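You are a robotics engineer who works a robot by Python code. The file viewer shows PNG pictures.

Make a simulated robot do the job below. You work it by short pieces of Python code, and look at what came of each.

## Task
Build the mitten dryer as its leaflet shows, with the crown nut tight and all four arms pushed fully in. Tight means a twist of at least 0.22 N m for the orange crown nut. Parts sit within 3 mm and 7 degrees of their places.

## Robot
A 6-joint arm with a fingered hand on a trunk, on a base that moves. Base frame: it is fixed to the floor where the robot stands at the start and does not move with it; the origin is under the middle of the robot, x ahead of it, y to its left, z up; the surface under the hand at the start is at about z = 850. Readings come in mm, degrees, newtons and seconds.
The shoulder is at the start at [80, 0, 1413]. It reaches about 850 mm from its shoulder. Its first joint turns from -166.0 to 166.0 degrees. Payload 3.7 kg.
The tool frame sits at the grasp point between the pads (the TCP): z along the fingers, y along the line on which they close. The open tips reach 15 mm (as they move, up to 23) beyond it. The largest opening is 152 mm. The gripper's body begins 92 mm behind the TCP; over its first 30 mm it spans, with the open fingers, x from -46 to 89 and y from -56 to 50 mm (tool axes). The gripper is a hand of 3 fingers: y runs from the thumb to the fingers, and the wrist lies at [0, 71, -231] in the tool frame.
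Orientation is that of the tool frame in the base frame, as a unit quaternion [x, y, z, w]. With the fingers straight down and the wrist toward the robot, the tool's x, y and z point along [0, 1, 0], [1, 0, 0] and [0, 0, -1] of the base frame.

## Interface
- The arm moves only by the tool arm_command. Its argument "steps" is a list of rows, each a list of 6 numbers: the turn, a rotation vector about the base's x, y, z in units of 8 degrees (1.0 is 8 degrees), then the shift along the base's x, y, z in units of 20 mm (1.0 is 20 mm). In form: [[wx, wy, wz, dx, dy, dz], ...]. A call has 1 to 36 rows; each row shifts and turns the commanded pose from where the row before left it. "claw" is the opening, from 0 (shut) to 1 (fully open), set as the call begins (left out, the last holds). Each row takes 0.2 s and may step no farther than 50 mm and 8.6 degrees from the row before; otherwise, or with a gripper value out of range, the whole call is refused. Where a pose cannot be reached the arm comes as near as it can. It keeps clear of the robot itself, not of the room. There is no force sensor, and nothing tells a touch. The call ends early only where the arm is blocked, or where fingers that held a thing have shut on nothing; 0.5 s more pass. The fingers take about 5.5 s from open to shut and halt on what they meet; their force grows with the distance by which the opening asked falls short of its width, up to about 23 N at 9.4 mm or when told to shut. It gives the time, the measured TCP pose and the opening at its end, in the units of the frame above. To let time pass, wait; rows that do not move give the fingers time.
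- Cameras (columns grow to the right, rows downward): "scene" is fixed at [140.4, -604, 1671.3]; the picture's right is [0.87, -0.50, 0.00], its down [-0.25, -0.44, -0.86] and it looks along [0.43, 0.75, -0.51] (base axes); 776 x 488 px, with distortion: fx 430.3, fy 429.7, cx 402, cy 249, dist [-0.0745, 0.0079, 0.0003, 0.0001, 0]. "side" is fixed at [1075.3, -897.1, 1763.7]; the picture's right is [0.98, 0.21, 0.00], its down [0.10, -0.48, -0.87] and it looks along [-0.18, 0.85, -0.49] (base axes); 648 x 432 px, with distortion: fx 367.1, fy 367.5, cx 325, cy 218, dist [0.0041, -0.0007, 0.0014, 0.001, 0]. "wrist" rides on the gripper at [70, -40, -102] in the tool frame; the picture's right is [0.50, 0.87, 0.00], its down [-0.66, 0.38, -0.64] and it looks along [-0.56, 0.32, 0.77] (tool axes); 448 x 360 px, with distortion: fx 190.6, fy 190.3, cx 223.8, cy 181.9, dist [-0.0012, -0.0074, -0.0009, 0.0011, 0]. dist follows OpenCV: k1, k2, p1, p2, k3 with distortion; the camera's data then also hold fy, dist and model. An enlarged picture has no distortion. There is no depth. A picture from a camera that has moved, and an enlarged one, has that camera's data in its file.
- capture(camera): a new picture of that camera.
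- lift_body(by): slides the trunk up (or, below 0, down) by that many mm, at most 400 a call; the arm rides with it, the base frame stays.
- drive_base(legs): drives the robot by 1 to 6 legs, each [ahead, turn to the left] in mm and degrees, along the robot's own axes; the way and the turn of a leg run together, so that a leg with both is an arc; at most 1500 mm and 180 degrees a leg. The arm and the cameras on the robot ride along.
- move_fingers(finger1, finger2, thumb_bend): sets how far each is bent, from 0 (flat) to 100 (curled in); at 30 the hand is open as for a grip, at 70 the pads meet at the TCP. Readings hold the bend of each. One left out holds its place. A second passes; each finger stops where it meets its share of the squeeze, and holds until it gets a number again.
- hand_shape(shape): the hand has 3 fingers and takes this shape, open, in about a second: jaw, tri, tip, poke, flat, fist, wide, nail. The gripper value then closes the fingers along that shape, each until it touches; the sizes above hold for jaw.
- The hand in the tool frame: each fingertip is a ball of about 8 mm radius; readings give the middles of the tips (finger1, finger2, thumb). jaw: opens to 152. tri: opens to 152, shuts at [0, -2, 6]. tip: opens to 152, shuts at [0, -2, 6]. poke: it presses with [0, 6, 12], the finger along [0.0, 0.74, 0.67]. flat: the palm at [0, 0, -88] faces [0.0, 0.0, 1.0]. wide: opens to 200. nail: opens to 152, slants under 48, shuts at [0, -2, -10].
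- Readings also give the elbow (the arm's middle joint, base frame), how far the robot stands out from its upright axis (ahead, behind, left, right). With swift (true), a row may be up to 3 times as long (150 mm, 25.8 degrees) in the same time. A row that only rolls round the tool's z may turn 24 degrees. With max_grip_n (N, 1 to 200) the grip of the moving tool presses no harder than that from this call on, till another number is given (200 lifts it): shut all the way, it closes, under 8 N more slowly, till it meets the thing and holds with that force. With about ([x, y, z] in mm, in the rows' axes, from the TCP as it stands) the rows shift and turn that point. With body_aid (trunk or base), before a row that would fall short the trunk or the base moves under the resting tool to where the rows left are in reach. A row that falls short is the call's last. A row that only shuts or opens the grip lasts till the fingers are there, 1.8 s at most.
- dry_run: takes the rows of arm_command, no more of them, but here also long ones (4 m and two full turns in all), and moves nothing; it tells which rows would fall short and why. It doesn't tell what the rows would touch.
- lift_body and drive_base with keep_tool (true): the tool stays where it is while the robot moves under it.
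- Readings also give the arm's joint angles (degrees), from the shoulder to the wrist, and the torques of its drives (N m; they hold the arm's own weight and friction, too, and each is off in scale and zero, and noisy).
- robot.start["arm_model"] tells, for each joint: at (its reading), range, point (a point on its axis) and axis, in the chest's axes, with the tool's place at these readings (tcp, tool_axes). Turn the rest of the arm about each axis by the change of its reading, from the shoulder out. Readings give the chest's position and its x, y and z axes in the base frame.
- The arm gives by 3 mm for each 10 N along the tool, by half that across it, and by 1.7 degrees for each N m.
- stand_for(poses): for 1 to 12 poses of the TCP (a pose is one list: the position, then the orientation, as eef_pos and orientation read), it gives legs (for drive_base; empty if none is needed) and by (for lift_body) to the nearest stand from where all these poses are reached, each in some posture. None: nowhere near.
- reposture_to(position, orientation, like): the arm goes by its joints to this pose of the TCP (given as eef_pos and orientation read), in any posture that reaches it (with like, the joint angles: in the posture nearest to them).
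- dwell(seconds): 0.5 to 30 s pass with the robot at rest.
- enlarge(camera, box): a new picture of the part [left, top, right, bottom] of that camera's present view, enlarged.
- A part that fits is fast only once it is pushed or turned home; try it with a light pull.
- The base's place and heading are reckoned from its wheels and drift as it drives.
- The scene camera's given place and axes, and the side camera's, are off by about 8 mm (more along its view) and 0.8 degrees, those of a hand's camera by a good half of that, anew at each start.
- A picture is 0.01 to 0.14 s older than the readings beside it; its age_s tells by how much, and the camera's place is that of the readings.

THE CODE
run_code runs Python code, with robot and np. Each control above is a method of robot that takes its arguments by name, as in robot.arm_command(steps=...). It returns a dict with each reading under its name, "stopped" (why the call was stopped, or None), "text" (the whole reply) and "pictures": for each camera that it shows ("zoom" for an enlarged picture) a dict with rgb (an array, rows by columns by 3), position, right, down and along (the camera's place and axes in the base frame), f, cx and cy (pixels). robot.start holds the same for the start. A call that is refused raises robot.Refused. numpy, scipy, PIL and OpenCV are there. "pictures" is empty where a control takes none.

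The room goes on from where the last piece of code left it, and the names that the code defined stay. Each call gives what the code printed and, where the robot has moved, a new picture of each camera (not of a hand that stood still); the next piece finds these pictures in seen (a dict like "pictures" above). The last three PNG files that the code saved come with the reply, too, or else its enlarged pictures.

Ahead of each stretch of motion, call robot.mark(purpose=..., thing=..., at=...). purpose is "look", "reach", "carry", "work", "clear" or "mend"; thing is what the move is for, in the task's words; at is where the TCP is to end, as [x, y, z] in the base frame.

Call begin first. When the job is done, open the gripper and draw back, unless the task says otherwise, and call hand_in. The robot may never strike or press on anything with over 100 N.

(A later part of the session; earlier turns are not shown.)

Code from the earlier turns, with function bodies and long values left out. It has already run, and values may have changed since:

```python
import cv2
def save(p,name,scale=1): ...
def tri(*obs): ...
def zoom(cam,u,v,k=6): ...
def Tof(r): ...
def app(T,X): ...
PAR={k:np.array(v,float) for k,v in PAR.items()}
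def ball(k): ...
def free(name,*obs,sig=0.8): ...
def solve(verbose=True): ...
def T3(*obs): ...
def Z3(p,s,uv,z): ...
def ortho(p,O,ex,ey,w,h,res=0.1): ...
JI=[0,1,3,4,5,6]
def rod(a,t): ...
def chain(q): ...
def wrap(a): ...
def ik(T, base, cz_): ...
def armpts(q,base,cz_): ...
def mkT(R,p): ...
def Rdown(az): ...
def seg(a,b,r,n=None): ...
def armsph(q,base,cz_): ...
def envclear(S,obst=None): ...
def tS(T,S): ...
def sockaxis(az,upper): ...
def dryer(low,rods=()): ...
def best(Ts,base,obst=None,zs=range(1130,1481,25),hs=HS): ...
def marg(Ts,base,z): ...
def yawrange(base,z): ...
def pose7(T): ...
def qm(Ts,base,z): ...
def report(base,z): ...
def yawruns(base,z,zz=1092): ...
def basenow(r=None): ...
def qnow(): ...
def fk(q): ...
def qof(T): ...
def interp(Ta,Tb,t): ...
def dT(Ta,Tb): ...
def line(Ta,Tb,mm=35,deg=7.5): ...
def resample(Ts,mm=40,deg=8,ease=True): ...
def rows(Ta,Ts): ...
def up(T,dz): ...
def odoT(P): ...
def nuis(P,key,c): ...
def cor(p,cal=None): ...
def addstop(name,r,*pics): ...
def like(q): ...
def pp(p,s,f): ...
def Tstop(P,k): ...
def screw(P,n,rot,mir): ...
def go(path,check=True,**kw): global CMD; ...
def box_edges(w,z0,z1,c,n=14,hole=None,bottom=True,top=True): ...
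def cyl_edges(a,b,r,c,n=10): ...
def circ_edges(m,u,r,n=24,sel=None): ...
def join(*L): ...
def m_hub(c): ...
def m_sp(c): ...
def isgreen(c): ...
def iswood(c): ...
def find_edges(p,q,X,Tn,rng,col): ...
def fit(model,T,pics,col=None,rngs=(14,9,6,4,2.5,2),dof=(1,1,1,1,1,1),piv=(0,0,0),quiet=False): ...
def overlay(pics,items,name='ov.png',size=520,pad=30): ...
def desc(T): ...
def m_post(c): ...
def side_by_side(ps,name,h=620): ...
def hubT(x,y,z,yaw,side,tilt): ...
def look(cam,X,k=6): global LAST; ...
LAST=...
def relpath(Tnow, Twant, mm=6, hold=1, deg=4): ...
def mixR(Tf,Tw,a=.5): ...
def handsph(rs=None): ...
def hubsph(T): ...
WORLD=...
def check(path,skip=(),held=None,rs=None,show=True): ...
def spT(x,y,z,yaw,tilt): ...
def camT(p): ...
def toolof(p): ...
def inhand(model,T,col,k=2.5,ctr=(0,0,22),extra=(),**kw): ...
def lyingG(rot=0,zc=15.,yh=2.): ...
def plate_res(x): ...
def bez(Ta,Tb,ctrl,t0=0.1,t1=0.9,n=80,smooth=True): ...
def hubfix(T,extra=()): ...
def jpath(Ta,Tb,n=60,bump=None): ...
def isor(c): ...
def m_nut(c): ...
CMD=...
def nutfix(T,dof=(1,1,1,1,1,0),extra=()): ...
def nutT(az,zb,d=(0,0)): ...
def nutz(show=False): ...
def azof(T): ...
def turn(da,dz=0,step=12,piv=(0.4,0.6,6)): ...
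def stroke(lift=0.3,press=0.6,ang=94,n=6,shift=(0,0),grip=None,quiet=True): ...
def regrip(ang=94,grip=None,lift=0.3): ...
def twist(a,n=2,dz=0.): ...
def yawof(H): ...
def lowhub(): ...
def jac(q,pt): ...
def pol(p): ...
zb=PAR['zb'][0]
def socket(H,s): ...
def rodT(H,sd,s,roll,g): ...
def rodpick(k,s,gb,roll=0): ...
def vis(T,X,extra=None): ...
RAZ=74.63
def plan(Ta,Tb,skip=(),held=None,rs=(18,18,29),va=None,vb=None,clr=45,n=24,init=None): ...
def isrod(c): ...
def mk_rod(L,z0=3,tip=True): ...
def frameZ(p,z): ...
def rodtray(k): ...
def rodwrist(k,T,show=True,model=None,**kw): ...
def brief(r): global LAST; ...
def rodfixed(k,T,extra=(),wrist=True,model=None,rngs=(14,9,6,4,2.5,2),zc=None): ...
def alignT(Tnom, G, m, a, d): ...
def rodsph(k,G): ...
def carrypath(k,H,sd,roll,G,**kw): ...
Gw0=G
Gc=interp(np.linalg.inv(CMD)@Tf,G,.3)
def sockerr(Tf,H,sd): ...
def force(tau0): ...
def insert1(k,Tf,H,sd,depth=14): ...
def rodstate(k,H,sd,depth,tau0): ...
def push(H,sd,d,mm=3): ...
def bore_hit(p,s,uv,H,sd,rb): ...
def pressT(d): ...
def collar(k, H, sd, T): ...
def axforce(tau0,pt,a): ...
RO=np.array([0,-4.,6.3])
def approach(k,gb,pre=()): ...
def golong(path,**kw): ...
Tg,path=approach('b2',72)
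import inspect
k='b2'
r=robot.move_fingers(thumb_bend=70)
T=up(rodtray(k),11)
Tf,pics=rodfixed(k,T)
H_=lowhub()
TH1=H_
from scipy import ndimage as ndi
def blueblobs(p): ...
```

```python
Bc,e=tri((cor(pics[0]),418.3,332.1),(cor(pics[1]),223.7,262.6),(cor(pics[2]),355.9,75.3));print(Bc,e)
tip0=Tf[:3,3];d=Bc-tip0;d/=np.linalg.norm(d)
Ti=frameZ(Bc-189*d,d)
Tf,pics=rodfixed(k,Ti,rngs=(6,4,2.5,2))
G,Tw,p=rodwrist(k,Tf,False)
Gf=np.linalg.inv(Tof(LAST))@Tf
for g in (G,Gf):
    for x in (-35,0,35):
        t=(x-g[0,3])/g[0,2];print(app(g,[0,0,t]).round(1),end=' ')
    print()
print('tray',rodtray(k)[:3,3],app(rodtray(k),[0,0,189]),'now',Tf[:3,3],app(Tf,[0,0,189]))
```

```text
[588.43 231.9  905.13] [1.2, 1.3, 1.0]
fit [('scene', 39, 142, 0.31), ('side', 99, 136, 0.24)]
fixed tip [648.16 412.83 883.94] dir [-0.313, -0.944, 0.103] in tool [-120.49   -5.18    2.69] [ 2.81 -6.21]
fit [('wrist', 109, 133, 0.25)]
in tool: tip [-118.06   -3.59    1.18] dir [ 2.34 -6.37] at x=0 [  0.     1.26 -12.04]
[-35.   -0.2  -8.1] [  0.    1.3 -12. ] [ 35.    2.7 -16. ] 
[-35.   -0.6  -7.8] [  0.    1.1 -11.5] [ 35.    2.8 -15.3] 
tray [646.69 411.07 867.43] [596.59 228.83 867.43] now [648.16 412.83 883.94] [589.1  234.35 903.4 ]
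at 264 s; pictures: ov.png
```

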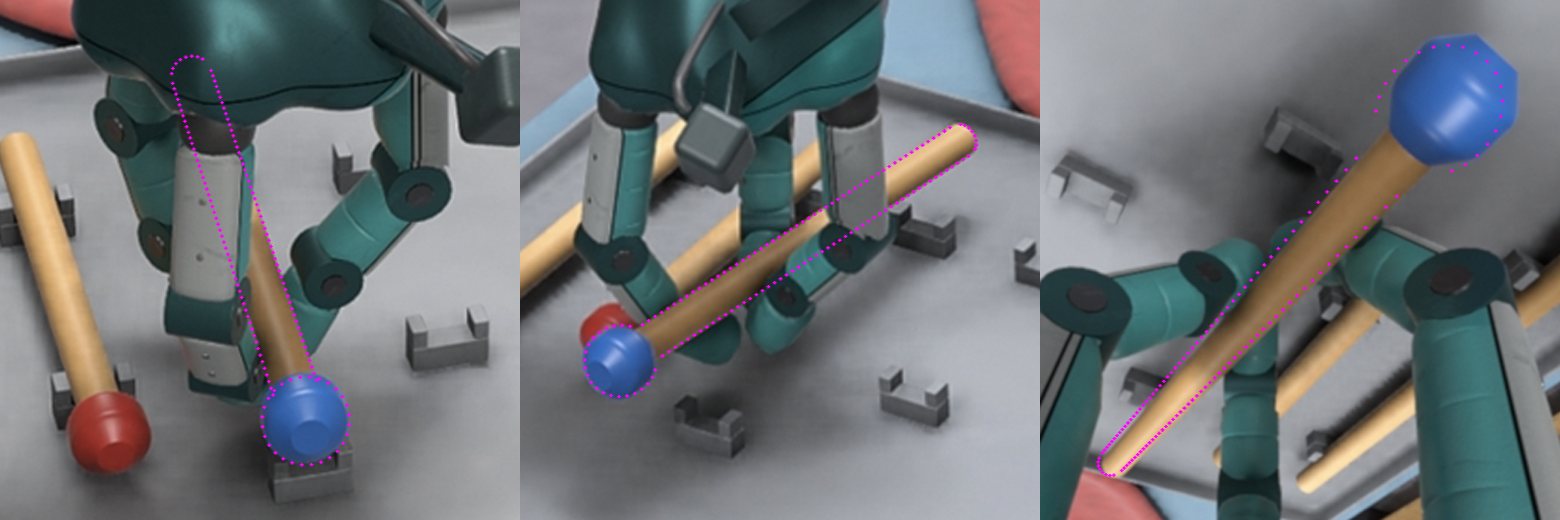

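```python
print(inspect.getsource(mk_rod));print('RO',RO,'zb',zb,'PAR',PAR,RAZ)
for g in (Gw0,Gc):
    for x in (-18,0,18):
        t=(x-g[0,3])/g[0,2];print(app(g,[0,0,t]).round(1),end=' ')
    print()
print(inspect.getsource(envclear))
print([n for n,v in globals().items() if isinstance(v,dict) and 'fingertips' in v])
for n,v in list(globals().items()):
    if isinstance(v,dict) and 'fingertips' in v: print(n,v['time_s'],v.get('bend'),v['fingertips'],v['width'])
c=app(CMD,[0,0,0])
p1=look('scene',c,8);p2=look('side',c,8);p3=zoom('wrist',235,165,3)
save(np.hstack([cv2.resize(p['rgb'],(int(p['rgb'].shape[1]*480/p['rgb'].shape[0]),480)) for p in (p1,p2,p3)]),'a.png')
```

```text
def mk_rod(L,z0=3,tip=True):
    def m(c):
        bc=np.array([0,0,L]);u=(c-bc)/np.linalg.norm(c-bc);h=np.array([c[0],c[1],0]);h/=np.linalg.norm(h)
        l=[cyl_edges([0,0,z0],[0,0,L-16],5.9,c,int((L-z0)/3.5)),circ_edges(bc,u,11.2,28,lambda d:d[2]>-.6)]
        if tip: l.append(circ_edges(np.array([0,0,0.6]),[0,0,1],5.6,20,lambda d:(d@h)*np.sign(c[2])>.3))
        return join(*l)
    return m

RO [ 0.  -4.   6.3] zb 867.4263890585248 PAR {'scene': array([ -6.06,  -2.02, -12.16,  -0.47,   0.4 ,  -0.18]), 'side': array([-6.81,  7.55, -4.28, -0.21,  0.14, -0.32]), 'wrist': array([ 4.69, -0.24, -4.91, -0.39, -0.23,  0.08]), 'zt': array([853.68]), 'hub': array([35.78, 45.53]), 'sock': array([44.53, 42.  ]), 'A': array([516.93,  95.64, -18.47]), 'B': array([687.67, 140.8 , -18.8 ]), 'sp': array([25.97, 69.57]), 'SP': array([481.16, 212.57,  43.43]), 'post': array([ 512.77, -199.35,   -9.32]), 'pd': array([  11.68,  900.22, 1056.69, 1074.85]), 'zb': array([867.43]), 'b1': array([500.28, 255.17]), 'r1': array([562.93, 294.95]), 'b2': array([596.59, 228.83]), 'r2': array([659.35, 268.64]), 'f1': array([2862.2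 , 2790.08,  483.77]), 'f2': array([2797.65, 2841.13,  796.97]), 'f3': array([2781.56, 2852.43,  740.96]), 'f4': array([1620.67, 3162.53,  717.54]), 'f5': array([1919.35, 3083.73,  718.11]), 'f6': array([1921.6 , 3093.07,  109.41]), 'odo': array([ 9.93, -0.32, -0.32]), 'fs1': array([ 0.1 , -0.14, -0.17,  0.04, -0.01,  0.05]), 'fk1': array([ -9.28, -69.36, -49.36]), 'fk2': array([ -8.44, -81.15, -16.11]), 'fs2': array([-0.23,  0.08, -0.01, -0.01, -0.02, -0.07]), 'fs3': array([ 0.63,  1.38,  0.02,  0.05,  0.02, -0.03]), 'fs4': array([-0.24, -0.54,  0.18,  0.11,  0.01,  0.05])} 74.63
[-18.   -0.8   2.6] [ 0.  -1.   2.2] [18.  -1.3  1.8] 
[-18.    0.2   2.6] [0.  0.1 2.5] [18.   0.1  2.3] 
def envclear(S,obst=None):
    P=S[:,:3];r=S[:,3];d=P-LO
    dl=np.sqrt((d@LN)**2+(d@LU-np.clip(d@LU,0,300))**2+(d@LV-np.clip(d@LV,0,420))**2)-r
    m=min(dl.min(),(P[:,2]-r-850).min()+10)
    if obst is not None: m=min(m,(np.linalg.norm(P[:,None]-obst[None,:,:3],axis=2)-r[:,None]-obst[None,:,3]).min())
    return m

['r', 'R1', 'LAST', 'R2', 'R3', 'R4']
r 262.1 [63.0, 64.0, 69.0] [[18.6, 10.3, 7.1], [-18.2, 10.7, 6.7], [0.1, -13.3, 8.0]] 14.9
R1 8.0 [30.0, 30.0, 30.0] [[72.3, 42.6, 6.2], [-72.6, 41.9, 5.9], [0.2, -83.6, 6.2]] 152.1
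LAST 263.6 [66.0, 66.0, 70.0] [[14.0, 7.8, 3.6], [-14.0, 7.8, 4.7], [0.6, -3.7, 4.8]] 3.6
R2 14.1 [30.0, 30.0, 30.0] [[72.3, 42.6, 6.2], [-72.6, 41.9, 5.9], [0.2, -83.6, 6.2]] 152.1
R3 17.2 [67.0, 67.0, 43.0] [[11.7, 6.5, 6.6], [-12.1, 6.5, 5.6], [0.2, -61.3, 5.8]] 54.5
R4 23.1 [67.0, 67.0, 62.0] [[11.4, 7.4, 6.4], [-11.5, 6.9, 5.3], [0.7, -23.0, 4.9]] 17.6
at 264 s; pictures: none, as the robot has not moved
```

```python
Tp_=up(CMD,-8)
robot.mark(purpose='mend',thing='first blue arm',at=[float(v) for v in Tp_[:3,3]])
go([up(CMD,-2),up(CMD,-5),up(CMD,-7),Tp_])
r=robot.move_fingers(finger1=64,finger2=64,thumb_bend=61);brief(r);print(r['bend'])
G,Tw,p=rodwrist(k,rodtray(k),False); Tf,pics=rodfixed(k,rodtray(k))
print('tray',rodtray(k)[:3,3],app(rodtray(k),[0,0,189]),'now',Tf[:3,3],app(Tf,[0,0,189]))
```

```text
t 264.9  pos [613.6, 299.8, 877.8] err [0.6 0.8 1.1] [ 0.25  0.05 -0.07] tau [0.59, 10.41, -0.54, 8.66, -0.24, 0.43, 0.02] tips [[14.9, 7.7, 4.9], [-17.8, 9.7, 5.9], [0.6, -6.8, 7.5]]
t 265.9  pos [613.5, 299.8, 877.9] err [0.5 0.8 1.2] [ 0.25  0.05 -0.16] tau [0.66, 11.11, -1.07, 7.75, -0.22, 0.51, 0.03] tips [[17.5, 9.7, 6.1], [-16.0, 10.1, 6.5], [-0.1, -24.6, 7.4]]
[64.0, 64.0, 62.0]
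fit [('wrist', 111, 134, 0.25)]
in tool: tip [-120.05   -2.02   11.59] dir [-1.61 -2.64] at x=0 [ 0.   -5.4   6.05]
fit [('scene', 71, 138, 0.24), ('side', 98, 136, 0.25)]
fixed tip [647.41 417.72 866.35] dir [-0.239, -0.97, 0.038] in tool [-123.55   -4.57   11.48] [-1.57 -2.49]
tray [646.69 411.07 867.43] [596.59 228.83 867.43] now [647.41 417.72 866.35] [602.3  234.32 873.56]
at 266 s; pictures: scene, wrist, side, ov.png
```

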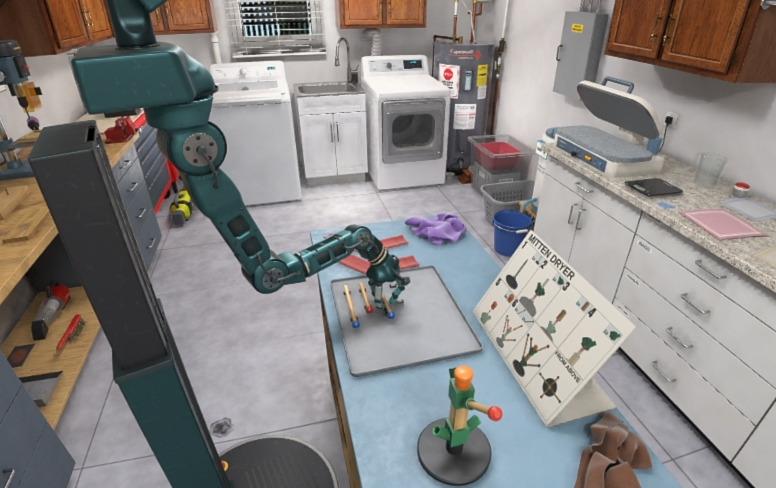

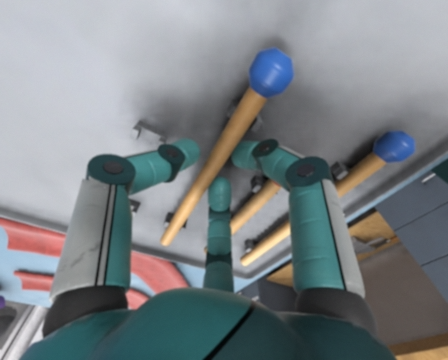

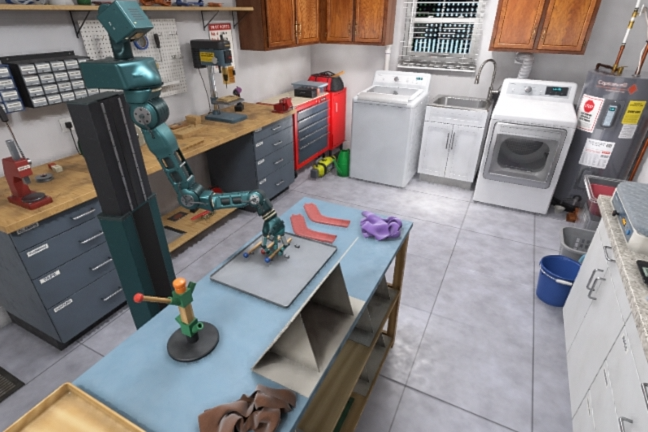

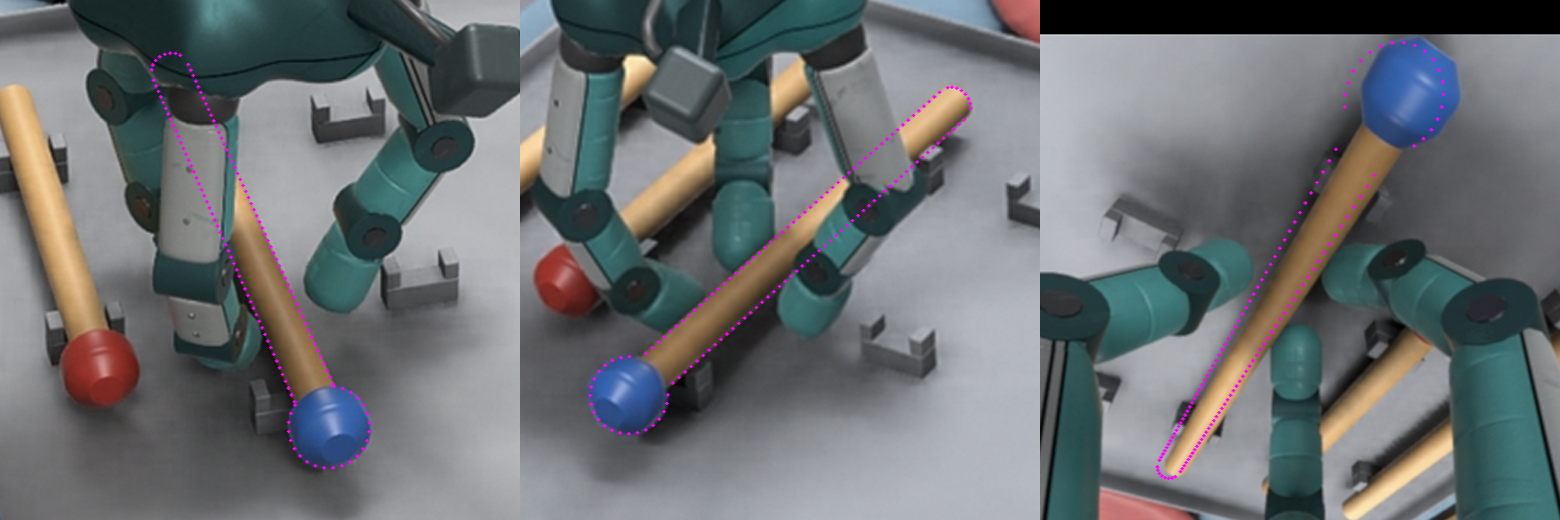

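```python
r=robot.move_fingers(thumb_bend=69);brief(r);print(r['bend'])
G,Tw,p=rodwrist(k,Tf,False); Tf,pics=rodfixed(k,Tf)
def atx(g):
    return [app(g,[0,0,(x-g[0,3])/g[0,2]]).round(1).tolist() for x in (-18,0,18)]
print(atx(G),atx(np.linalg.inv(Tof(LAST))@Tf),app(Tf,[0,0,189]))
```

```text
t 267.2  pos [613.7, 299.9, 878.1] err [0.7 0.9 1.4] [ 0.25  0.05 -0.16] tau [0.45, 10.8, -0.43, 8.34, -0.26, 0.24, 0.01] tips [[18.1, 11.3, 6.2], [-18.4, 10.4, 6.7], [0.2, -12.0, 6.1]]
[63.0, 63.0, 69.0]
fit [('wrist', 68, 134, 0.37)]
in tool: tip [-98.17  -5.43  -3.31] dir [ 7.63 25.18] at x=0 [ 0.    9.28 45.26]
fit [('scene', 57, 139, 0.22), ('side', 91, 138, 0.23)]
fixed tip [647.32 417.91 866.33] dir [-0.269, -0.963, 0.038] in tool [-123.49   -4.2    11.87] [ 0.17 -2.54]
[[-18.0, 6.6, 36.4], [0.0, 9.3, 45.3], [18.0, 12.0, 54.2]] [[-18.0, -0.7, 7.9], [0.0, -0.7, 7.2], [18.0, -0.7, 6.4]] [596.57 235.99 873.44]
at 267 s; pictures: scene, wrist, side, ov.png
```

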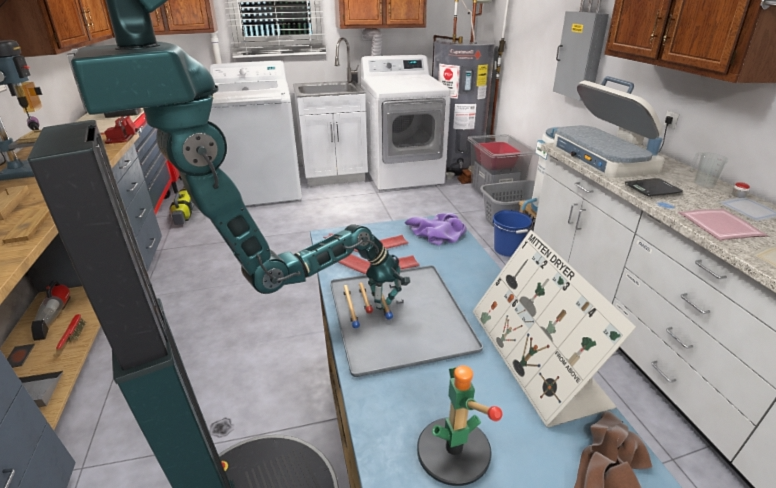

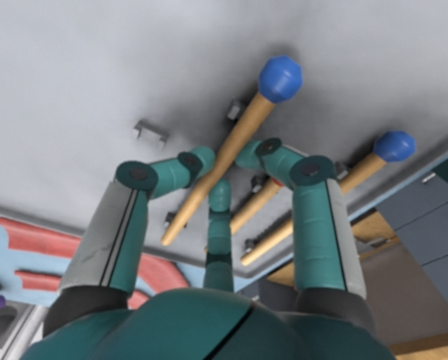

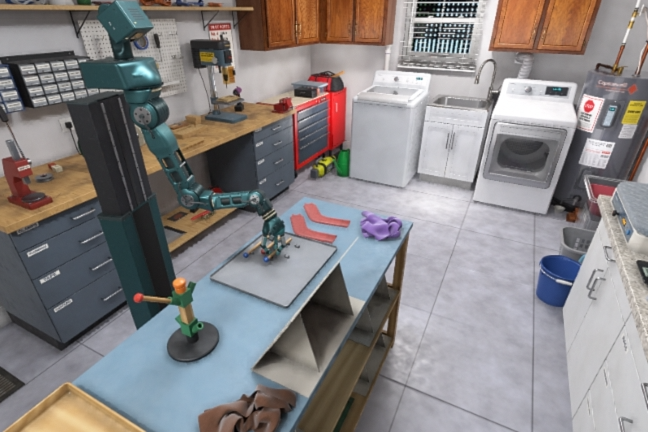

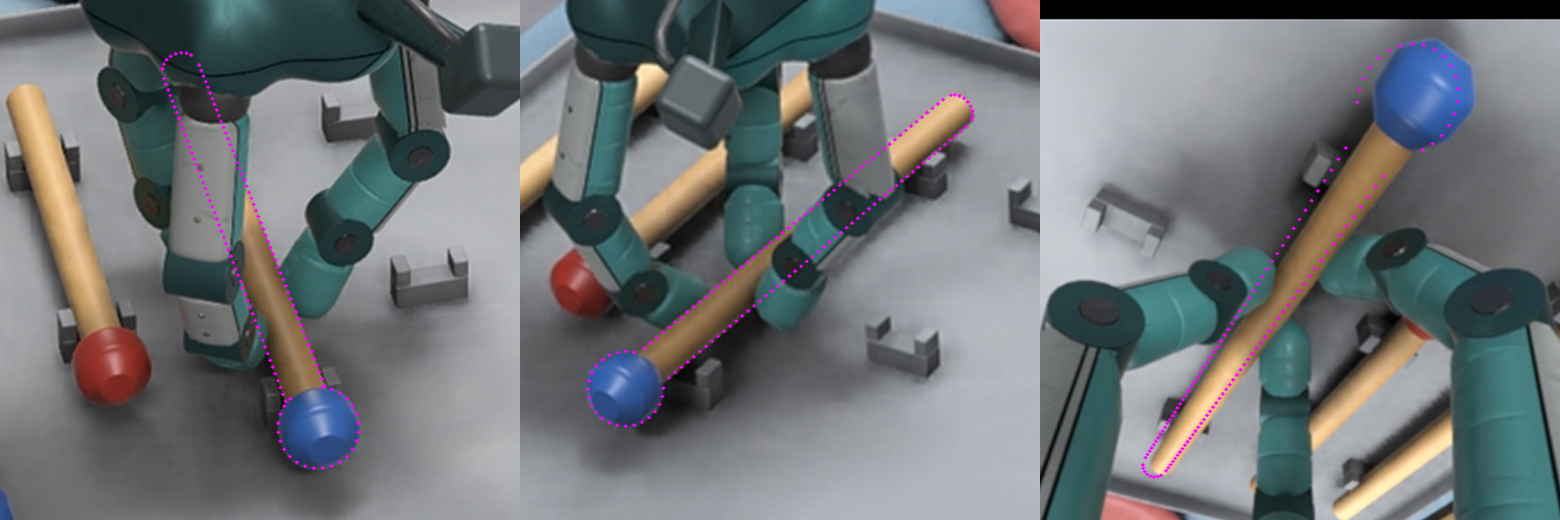

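```python
Gw0,_,_=rodwrist(k,Tf,False,rngs=(6,4,2.5,2));print(atx(Gw0))
Gf=np.linalg.inv(Tof(LAST))@Tf
robot.mark(purpose='carry',thing='first blue arm',at=[float(v) for v in rodT(TH1,1,-1,-68,130)[:3,3]])
go([up(CMD,2),up(CMD,6),up(CMD,11),up(CMD,14)])
G,Tw,p=rodwrist(k,Tof(LAST)@Gw0,False,rngs=(6,4,2.5,2)); Tf,pics=rodfixed(k,Tof(LAST)@Gf)
print(atx(G),atx(np.linalg.inv(Tof(LAST))@Tf),app(Tf,[0,0,189]))
```

```text
fit [('wrist', 106, 134, 0.28)]
in tool: tip [-121.02   -1.43   12.65] dir [-0.22 -3.63] at x=0 [ 0.   -1.9   4.97]
[[-18.0, -1.8, 6.1], [0.0, -1.9, 5.0], [18.0, -2.0, 3.8]]
t 268.3  pos [612.6, 298.8, 889.4] err [-0.4 -0.2 -1.3] [ 0.25  0.05 -0.16] tau [-0.02, 11.83, -0.12, 7.97, -0.3, 0.28, 0.01] tips [[18.1, 11.3, 6.2], [-17.7, 11.4, 8.0], [0.2, -12.0, 6.1]]
fit [('wrist', 109, 134, 0.15)]
in tool: tip [-120.88   -0.94   16.65] dir [-0.39 -5.45] at x=0 [ 0.   -1.76  5.09]
fit [('scene', 62, 141, 0.25), ('side', 85, 137, 0.24)]
fixed tip [645.87 416.33 875.16] dir [-0.266, -0.961, 0.075] in tool [-122.26   -1.55   16.26] [-0.  -4.6]
[[-18.0, -1.6, 6.8], [0.0, -1.8, 5.1], [18.0, -1.9, 3.4]] [[-18.0, -0.7, 6.5], [0.0, -0.7, 5.1], [18.0, -0.7, 3.7]] [595.53 234.71 889.27]
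at 268 s; pictures: scene, wrist, side, ov.png
```

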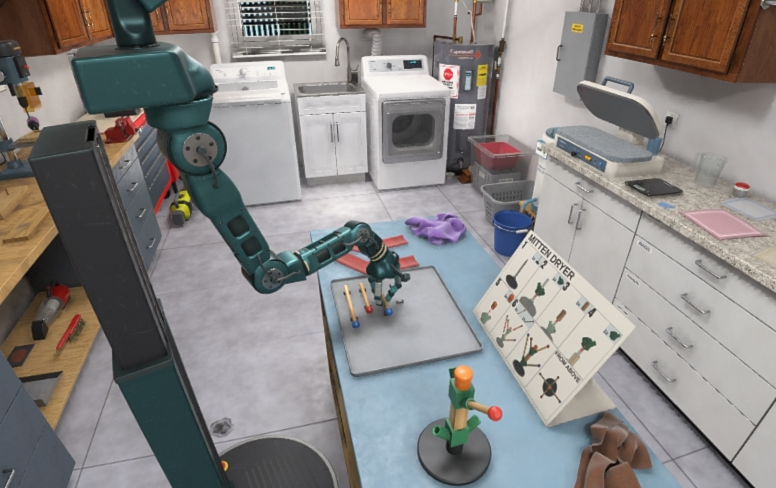

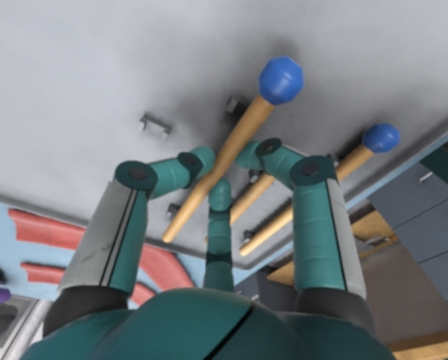

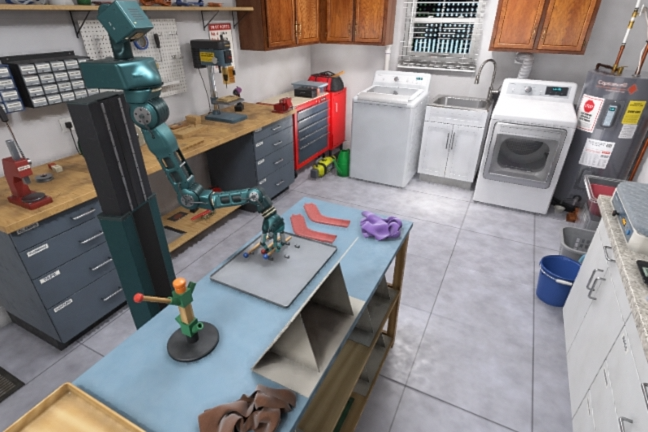

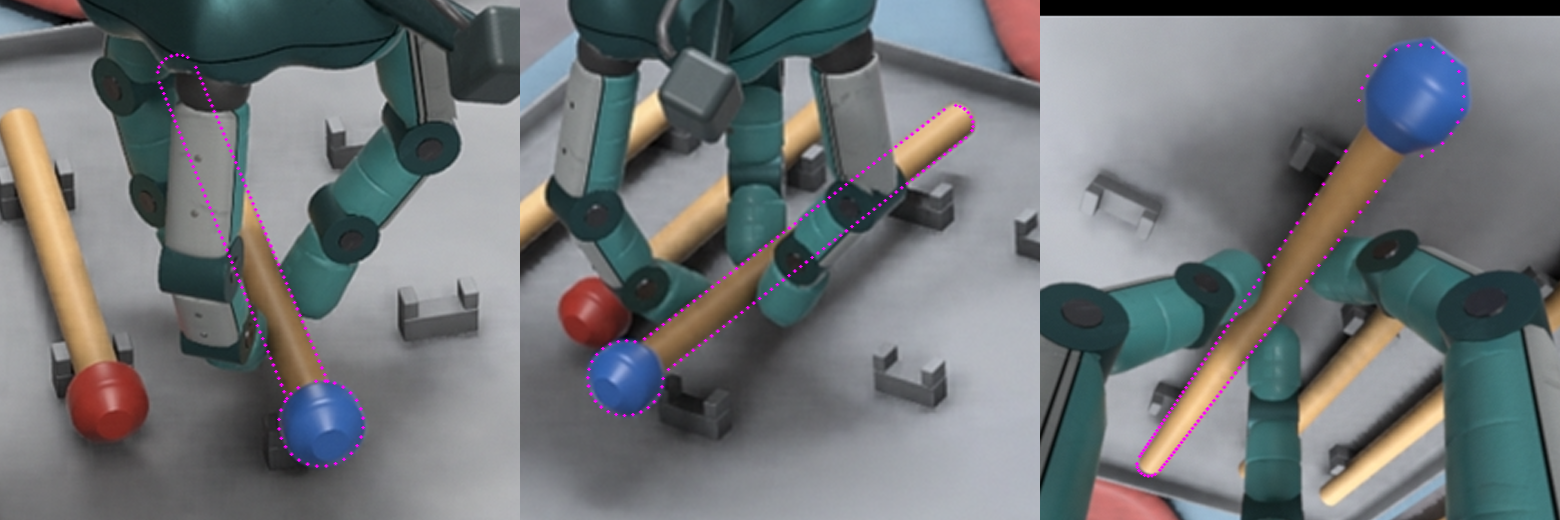

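```python
Gw0=G; Gc=interp(np.linalg.inv(Tof(LAST))@Tf,G,.3)
H=TH1;sd=1
m,a=socket(H,sd)
for roll in (-55,-62,-68,-75,-82,-90):
    Tn_=rodT(H,sd,-1,roll,80)
    print(roll,[check([alignT(Tn_,Gc,m,a,d)],skip=[k],show=False)[0] for d in (30,7,-33)], np.round(qof(alignT(Tn_,Gc,m,a,0))[0]))
path=carrypath(k,H,sd,-68,Gc)
print([app(T@Gc,[0,0,0]).round().astype(int).tolist() for T in path])
print(robot.dry_run(steps=rows(CMD,path[:36]))['text'])
```

```text
-55 [(51, 54, 'hub2'), (50, 38, 'hub2'), (48, 14, 'hub2')] [ 42.  33.  65.   5. -55.  71.]
-62 [(43, 58, 'hub2'), (45, 42, 'hub2'), (43, 20, 'hub2')] [ 39.  34.  61.  -7. -49.  81.]
-68 [(31, 62, 'hub2'), (36, 46, 'hub2'), (38, 25, 'hub2')] [ 36.  36.  55. -18. -45.  91.]
-75 [(14, 67, 'hub2'), (19, 52, 'hub2'), (26, 32, 'hub2')] [ 34.  39.  44. -34. -40. 107.]
Traceback (most recent call last):
  File "code91", line 6, in <module>
    print(roll,[check([alignT(Tn_,Gc,m,a,d)],skip=[k],show=False)[0] for d in (30,7,-33)], np.round(qof(alignT(Tn_,Gc,m,a,0))[0]))
                                                                                           ~~~~~~~~^^^^^^^^^^^^^^^^^^^^^^^^^^^^^^
TypeError: loop of ufunc does not support argument 0 of type NoneType which has no callable rint method
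at 268 s; pictures: none, as the robot has not moved
```

```python
path=carrypath(k,H,sd,-68,Gc)
print([app(T@Gc,[0,0,0]).round().astype(int).tolist() for T in path])
print([app(T@Gc,[0,0,189]).round().astype(int).tolist() for T in path])
print(robot.dry_run(steps=rows(CMD,path[:36]))['text'])
```

```text
[(18, 28, 'r1'), (23, 36, 'r1'), (28, 48, 'r1'), (34, 51, 'env'), (40, 49, 'env'), (47, 48, 'env'), (53, 46, 'env'), (52, 45, 'env'), (51, 45, 'env'), (50, 45, 'env'), (49, 46, 'env'), (48, 48, 'env'), (47, 51, 'env'), (46, 55, 'env'), (46, 60, 'env'), (45, 66, 'env'), (44, 74, 'env'), (43, 73, 'env'), (43, 74, 'env'), (42, 76, 'env'), (42, 80, 'env'), (41, 85, 'env'), (41, 91, 'env'), (41, 89, 'env'), (40, 87, 'env'), (40, 86, 'env'), (40, 86, 'env'), (40, 79, 'hub2'), (40, 71, 'hub1'), (40, 60, 'hub1'), (40, 50, 'hub1'), (40, 41, 'hub1'), (40, 33, 'hub1'), (36, 27, 'hub1'), (33, 23, 'hub1'), (31, 21, 'hub1'), (34, 11, 'hub1'), (35, 3, 'hub1'), (36, -1, 'hub1'), (36, -2, 'hub1')]
40 [[614, 298, 905], [621, 289, 908], [631, 276, 912], [639, 263, 916], [648, 250, 920], [655, 236, 924], [663, 223, 927], [669, 209, 931], [676, 195, 935], [682, 180, 939], [688, 165, 943], [693, 150, 947], [699, 134, 952], [703, 117, 957], [707, 100, 963], [711, 83, 968], [714, 65, 974], [716, 47, 980], [718, 29, 986], [719, 11, 992], [719, -8, 998], [719, -26, 1004], [718, -45, 1010], [717, -63, 1016], [715, -80, 1021], [712, -98, 1026], [709, -114, 1030], [705, -131, 1034], [701, -146, 1038], [696, -161, 1041], [691, -176, 1044], [684, -189, 1047], [677, -203, 1049], [669, -216, 1050], [662, -225, 1051], [658, -230, 1052], [651, -228, 1045], [646, -227, 1039], [643, -226, 1036], [642, -226, 1036]]
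[[647, 415, 890], [666, 403, 900], [688, 385, 914], [709, 364, 928], [727, 341, 941], [743, 316, 955], [757, 290, 968], [768, 262, 980], [777, 233, 992], [783, 203, 1004], [787, 172, 1015], [788, 141, 1025], [787, 109, 1033], [784, 78, 1041], [778, 47, 1048], [770, 17, 1053], [760, -12, 1057], [749, -40, 1059], [736, -67, 1061], [722, -92, 1060], [708, -114, 1058], [693, -135, 1055], [678, -153, 1051], [664, -169, 1045], [650, -183, 1039], [637, -195, 1031], [625, -204, 1023], [614, -211, 1015], [605, -215, 1006], [597, -219, 997], [590, -220, 989], [585, -220, 981], [581, -219, 974], [578, -217, 969], [576, -216, 965], [575, -215, 963], [568, -213, 956], [562, -212, 951], [560, -211, 948], [559, -211, 947]]
[[597, 234, 905], [599, 226, 905], [602, 217, 904], [604, 208, 903], [607, 200, 901], [611, 193, 899], [615, 187, 898], [620, 180, 897], [625, 174, 896], [632, 168, 897], [639, 162, 898], [647, 155, 900], [656, 147, 903], [666, 139, 907], [675, 129, 912], [685, 119, 918], [695, 107, 925], [705, 94, 933], [715, 79, 942], [724, 64, 952], [732, 47, 963], [740, 29, 974], [746, 10, 986], [752, -9, 997], [756, -29, 1009], [759, -50, 1021], [760, -72, 1032], [760, -93, 1043], [758, -115, 1054], [754, -137, 1063], [749, -158, 1072], [741, -180, 1080], [732, -201, 1086], [721, -222, 1092], [711, -237, 1095], [705, -245, 1097], [698, -243, 1090], [693, -242, 1084], [690, -241, 1081], [689, -241, 1081]]
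every row is in reach
fingertips at the last pose, as now bent (base frame): [[663.0, -242.0, 1070.0], [638.0, -235.0, 1044.0], [667.0, -233.0, 1042.0]]
at 268 s; pictures: scene, wrist, side
```

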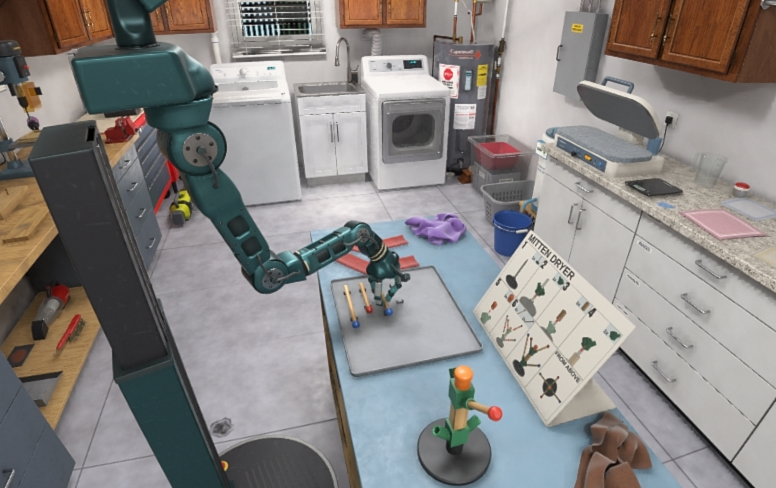

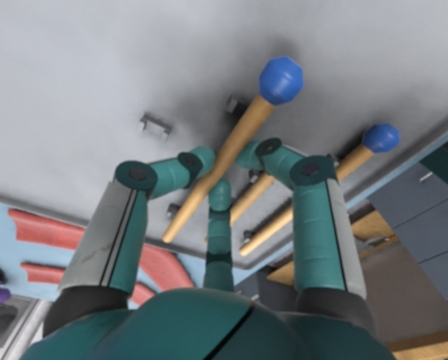

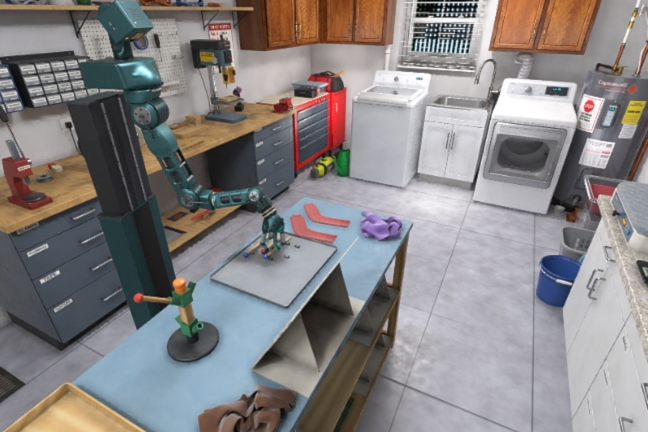

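```python
go(path[:6])
G,Tw,p=rodwrist(k,Tof(LAST)@Gw0,False,rngs=(9,6,4,2.5,2));print(atx(G))
sl=np.linalg.norm(np.array(atx(G))-np.array(atx(Gw0)),axis=1).max();print('slip',sl)
if sl<2:
    golong(path[6:])
    Tf,pics=rodfixed(k,Tof(LAST)@Gc,extra=[(m_hub,H)],zc=70); sockerr(Tf,H,sd); tau0=np.array(LAST['joint torques'])[JI]
    G,Tw,p=rodwrist(k,Tof(LAST)@G,False,rngs=(9,6,4,2.5,2));print(atx(G))
```

```text
t 270.0  pos [655.3, 235.4, 923.9] err [-0.  -1.   0.3] [ 0.26  0.19 -0.32] tau [0.24, 11.35, -0.85, 7.22, -0.28, 0.58, 0.04] tips [[18.1, 11.3, 6.2], [-17.7, 11.4, 8.0], [0.2, -12.0, 6.1]]
fit [('wrist', 102, 134, 0.24)]
in tool: tip [-120.99   -0.72   17.02] dir [-0.08 -4.63] at x=0 [ 0.   -0.88  7.21]
[[-18.0, -0.9, 8.7], [0.0, -0.9, 7.2], [18.0, -0.9, 5.8]]
slip 2.6
at 270 s; pictures: scene, wrist, side, 656_zoom.png
```

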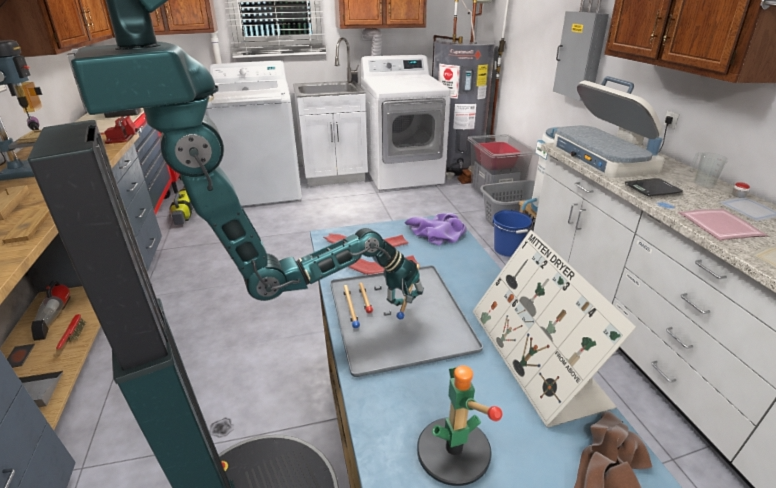

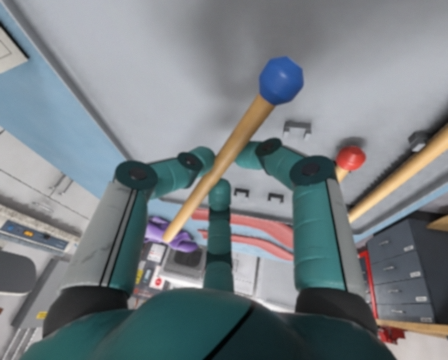

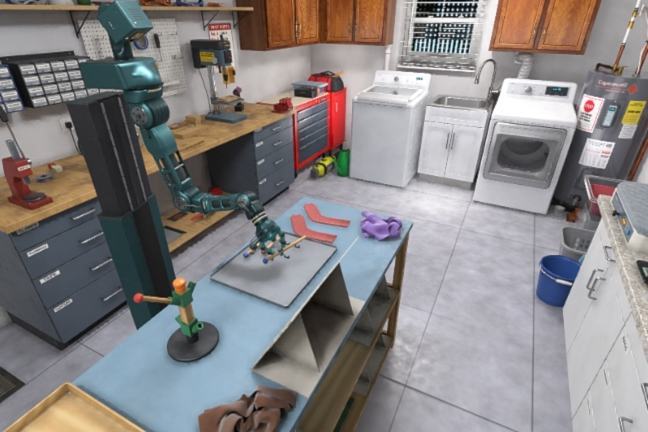

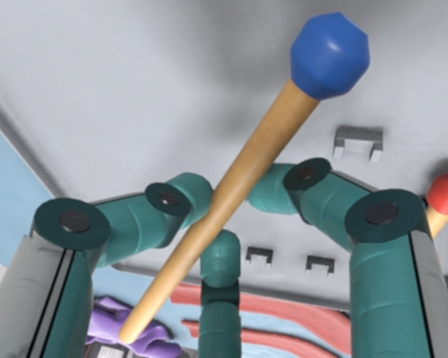

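```python
b0=max(blueblobs(pics[2]),key=lambda b:b[1]);pn=zoom('wrist',222,160,1.6);b1_=max(blueblobs(pn),key=lambda b:b[1]);print(b0,b1_)
if np.linalg.norm(np.array(b0[0])-b1_[0])<2.5 and abs(b1_[1]/b0[1]-1)<.03:
    golong(path[6:])
    Tf,pics=rodfixed(k,Tof(LAST)@Gc,extra=[(m_hub,H)],zc=70); sockerr(Tf,H,sd); tau0=np.array(LAST['joint torques'])[JI]
    G,Tw,p=rodwrist(k,Tof(LAST)@G,False,rngs=(9,6,4,2.5,2));print(atx(G))
```

```text
([316.9, 53.6], 4099) ([316.6, 53.5], 4039)
t 277.2  pos [643.1, -225.9, 1037.2] err [0.6 0.  1.6] [ 0.1  -0.12 -0.03] tau [0.27, 19.9, -0.77, 8.5, -0.49, 0.76, -0.03] tips [[18.1, 11.3, 6.2], [-17.7, 11.4, 8.0], [0.2, -12.0, 6.1]]
fit [('scene', 84, 134, 0.14), ('side', 108, 142, 0.24)]
fixed tip [ 559.55 -209.5   946.99] dir [0.687, -0.166, 0.707] in tool [-123.97   -1.71   14.2 ] [-0.11 -4.59]
tip out 7.2  side 1.55 up -0.22 | angle side -0.35 up 0.06
fit [('wrist', 118, 134, 0.24)]
in tool: tip [-121.43   -0.73   16.64] dir [ 0.12 -3.98] at x=0 [ 0.   -0.47  8.19]
[[-18.0, -0.5, 9.4], [0.0, -0.5, 8.2], [18.0, -0.4, 6.9]]
at 277 s; pictures: scene, wrist, side, ov.png
```

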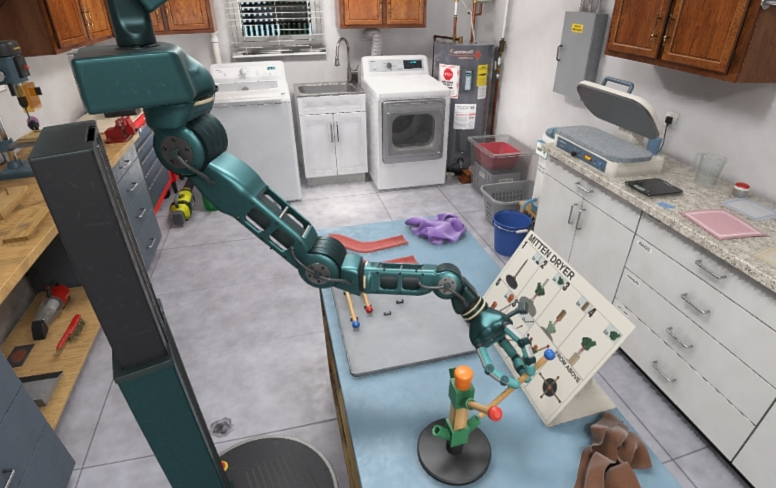

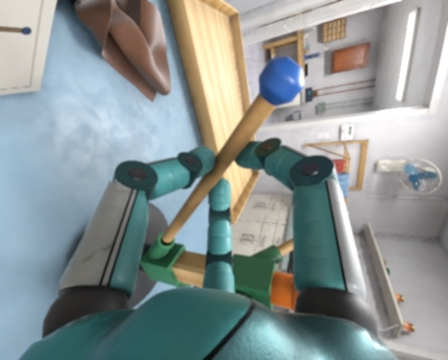

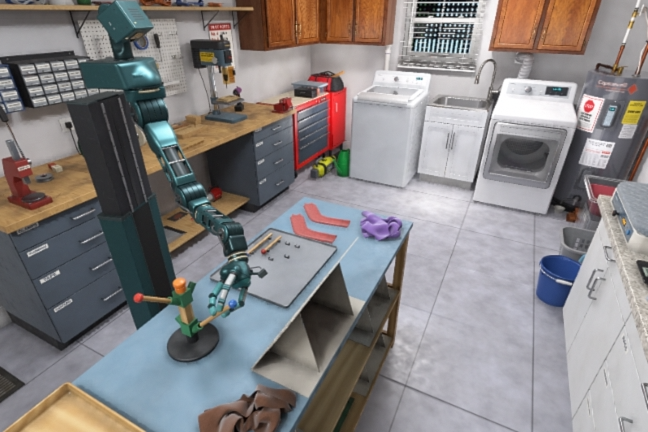

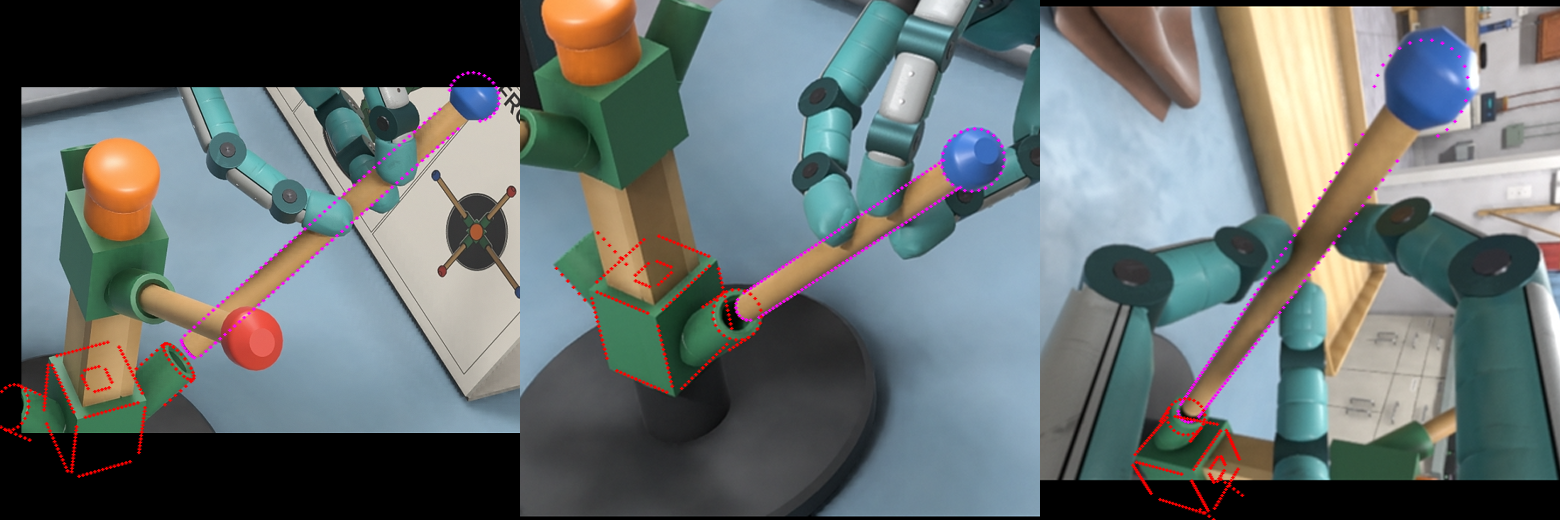

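```python
pz=[look('scene',m,14),look('side',m,14),look('wrist',m,7)]
Tw_=fit(mk_rod(189),Tf,[pz[2]],isrod,dof=(1,1,0,0,0,0),rngs=(6,4,2.5,2))
Hw_=fit(m_hub,H,[pz[2]],isgreen,dof=(1,1,1,0,0,0),rngs=(14,9,6,4,2.5,2))
print(Tw_[:3,3]-Tf[:3,3],Hw_[:3,3]-H[:3,3], (m-cor(pz[2])['position'])/np.linalg.norm(m-cor(pz[2])['position']))
save(np.hstack([cv2.resize(p['rgb'],(int(p['rgb'].shape[1]*400/p['rgb'].shape[0]),400)) for p in pz]),'a.png')
```

```text
fit [('wrist', 36, 134, 0.29)]
fit [('wrist', 51, 194, 0.31)]
[-1.11 -3.84  0.18] [ 2.07 -2.54  2.71] [-0.7  -0.31 -0.64]
at 277 s; pictures: a.png
```

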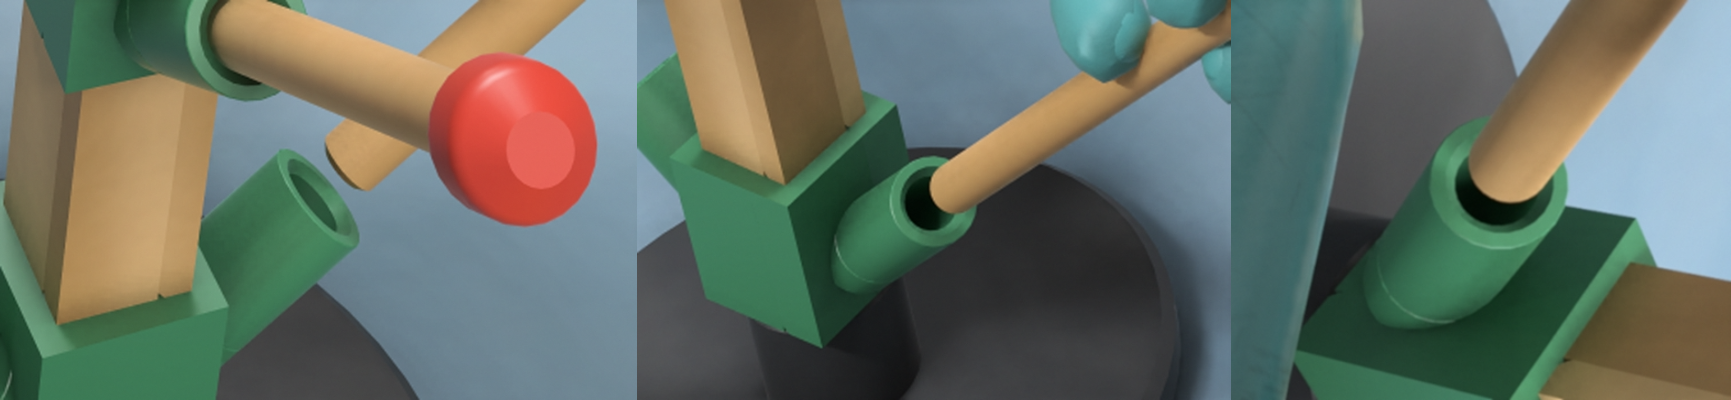

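```python
robot.mark(purpose='work',thing='first blue arm',at=[float(v) for v in CMD[:3,3]-38*a])
insert1(k,Tf,H,sd,16); Tf,Hn,dep=rodstate(k,H,sd,16,tau0)
```

```text
t 279.1  pos [628.4, -222.4, 1018.7] err [ 2.2  0.6 -0.6] [-0.01  0.06 -0.29] tau [0.24, 17.31, -1.53, 7.73, -0.6, 0.73, 0.07] tips [[18.1, 11.3, 6.2], [-18.9, 11.4, 7.7], [0.2, -12.0, 6.1]]
hub pos [ 510.9  -199.67  900.03] yaw -13.31 lean(x,y) [0.23 0.25]
fit [('scene', 72, 114, 0.19), ('side', 94, 122, 0.26)]
fixed tip [ 543.74 -207.08  930.49] dir [0.69, -0.162, 0.705] in tool [-121.65   -1.66   13.73] [-0.1  -4.59]
tip out -15.8  side 0.19 up -0.34 | angle side -0.13 up -0.00
force [-0.7  0.3 -2.3] push 2.2
at 279 s; pictures: scene, wrist, side, ov.png
```

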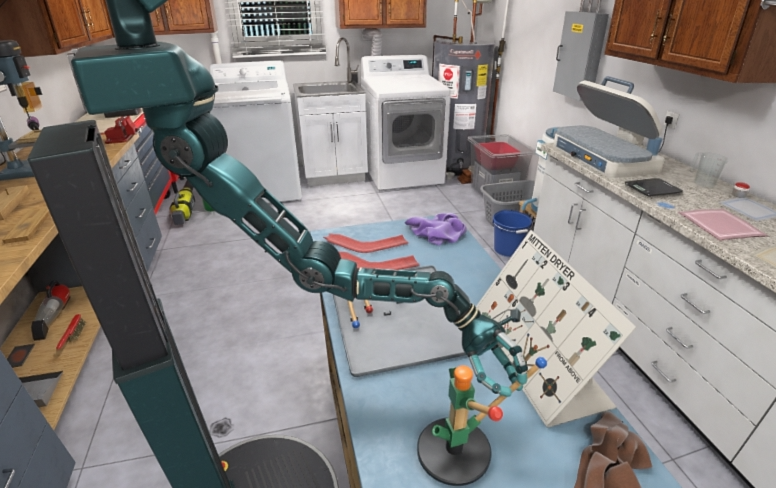

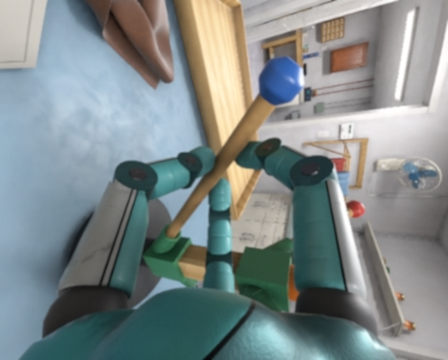

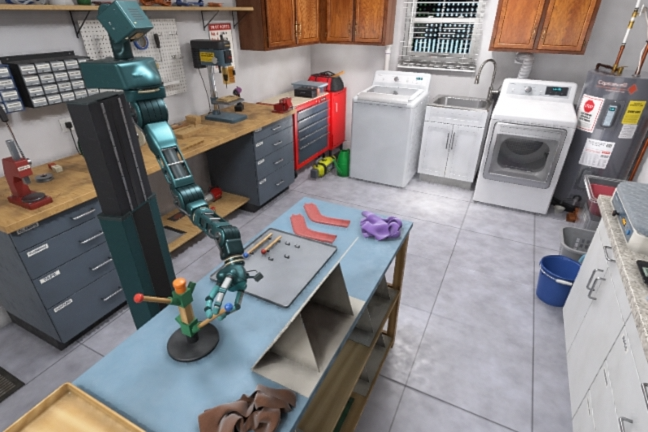

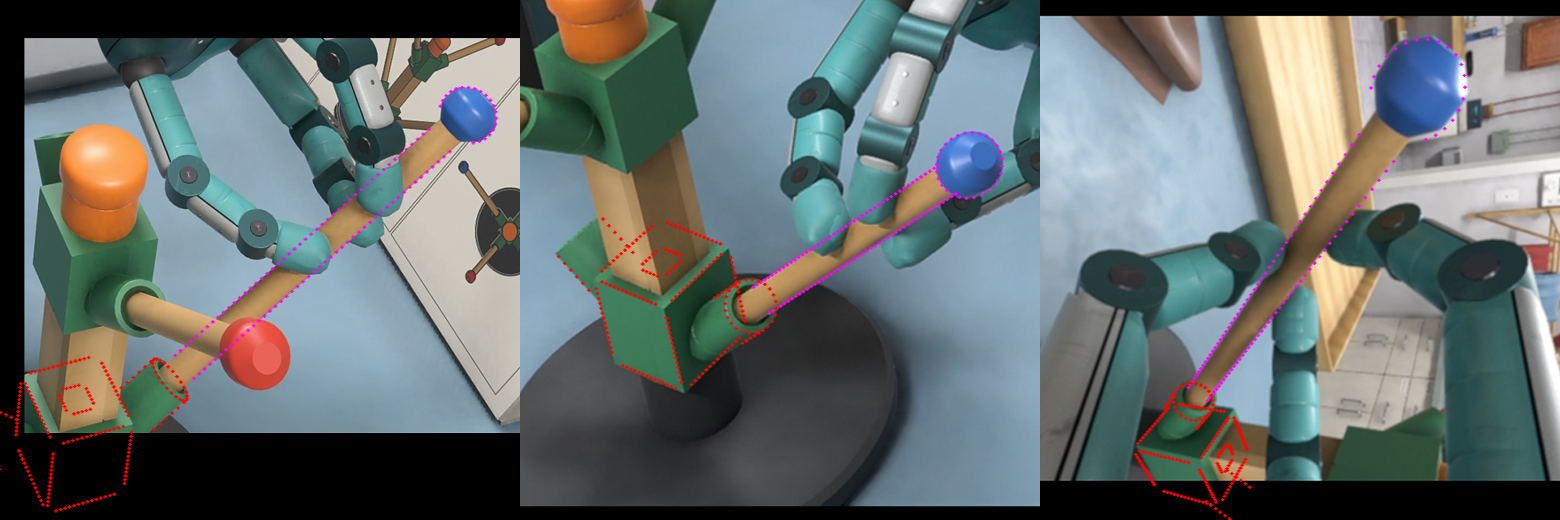

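```python
push(H,sd,16); Tf,Hn,dep=rodstate(k,H,sd,29,tau0)
```

```text
t 280.8  pos [618.4, -220.3, 1009.9] err [3.2 0.1 1.9] [-0.37 -0.09 -0.11] tau [1.71, 12.93, -0.25, 6.31, 0.07, -0.39, 0.24] tips [[18.8, 10.2, 5.9], [-17.5, 10.7, 8.4], [0.2, -12.0, 6.1]]
hub pos [ 510.94 -199.69  900.06] yaw -13.52 lean(x,y) [0.28 0.2 ]
fit [('scene', 61, 106, 0.29), ('side', 87, 114, 0.26)]
fixed tip [ 534.28 -205.11  920.88] dir [0.689, -0.16, 0.707] in tool [-122.59   -3.03   14.45] [-0.11 -4.48]
tip out -29.5  side 0.10 up -0.30 | angle side 0.14 up 0.20
force [-3.7  1.1 -5.9] push 6.9
at 281 s; pictures: scene, wrist, side, ov.png
```

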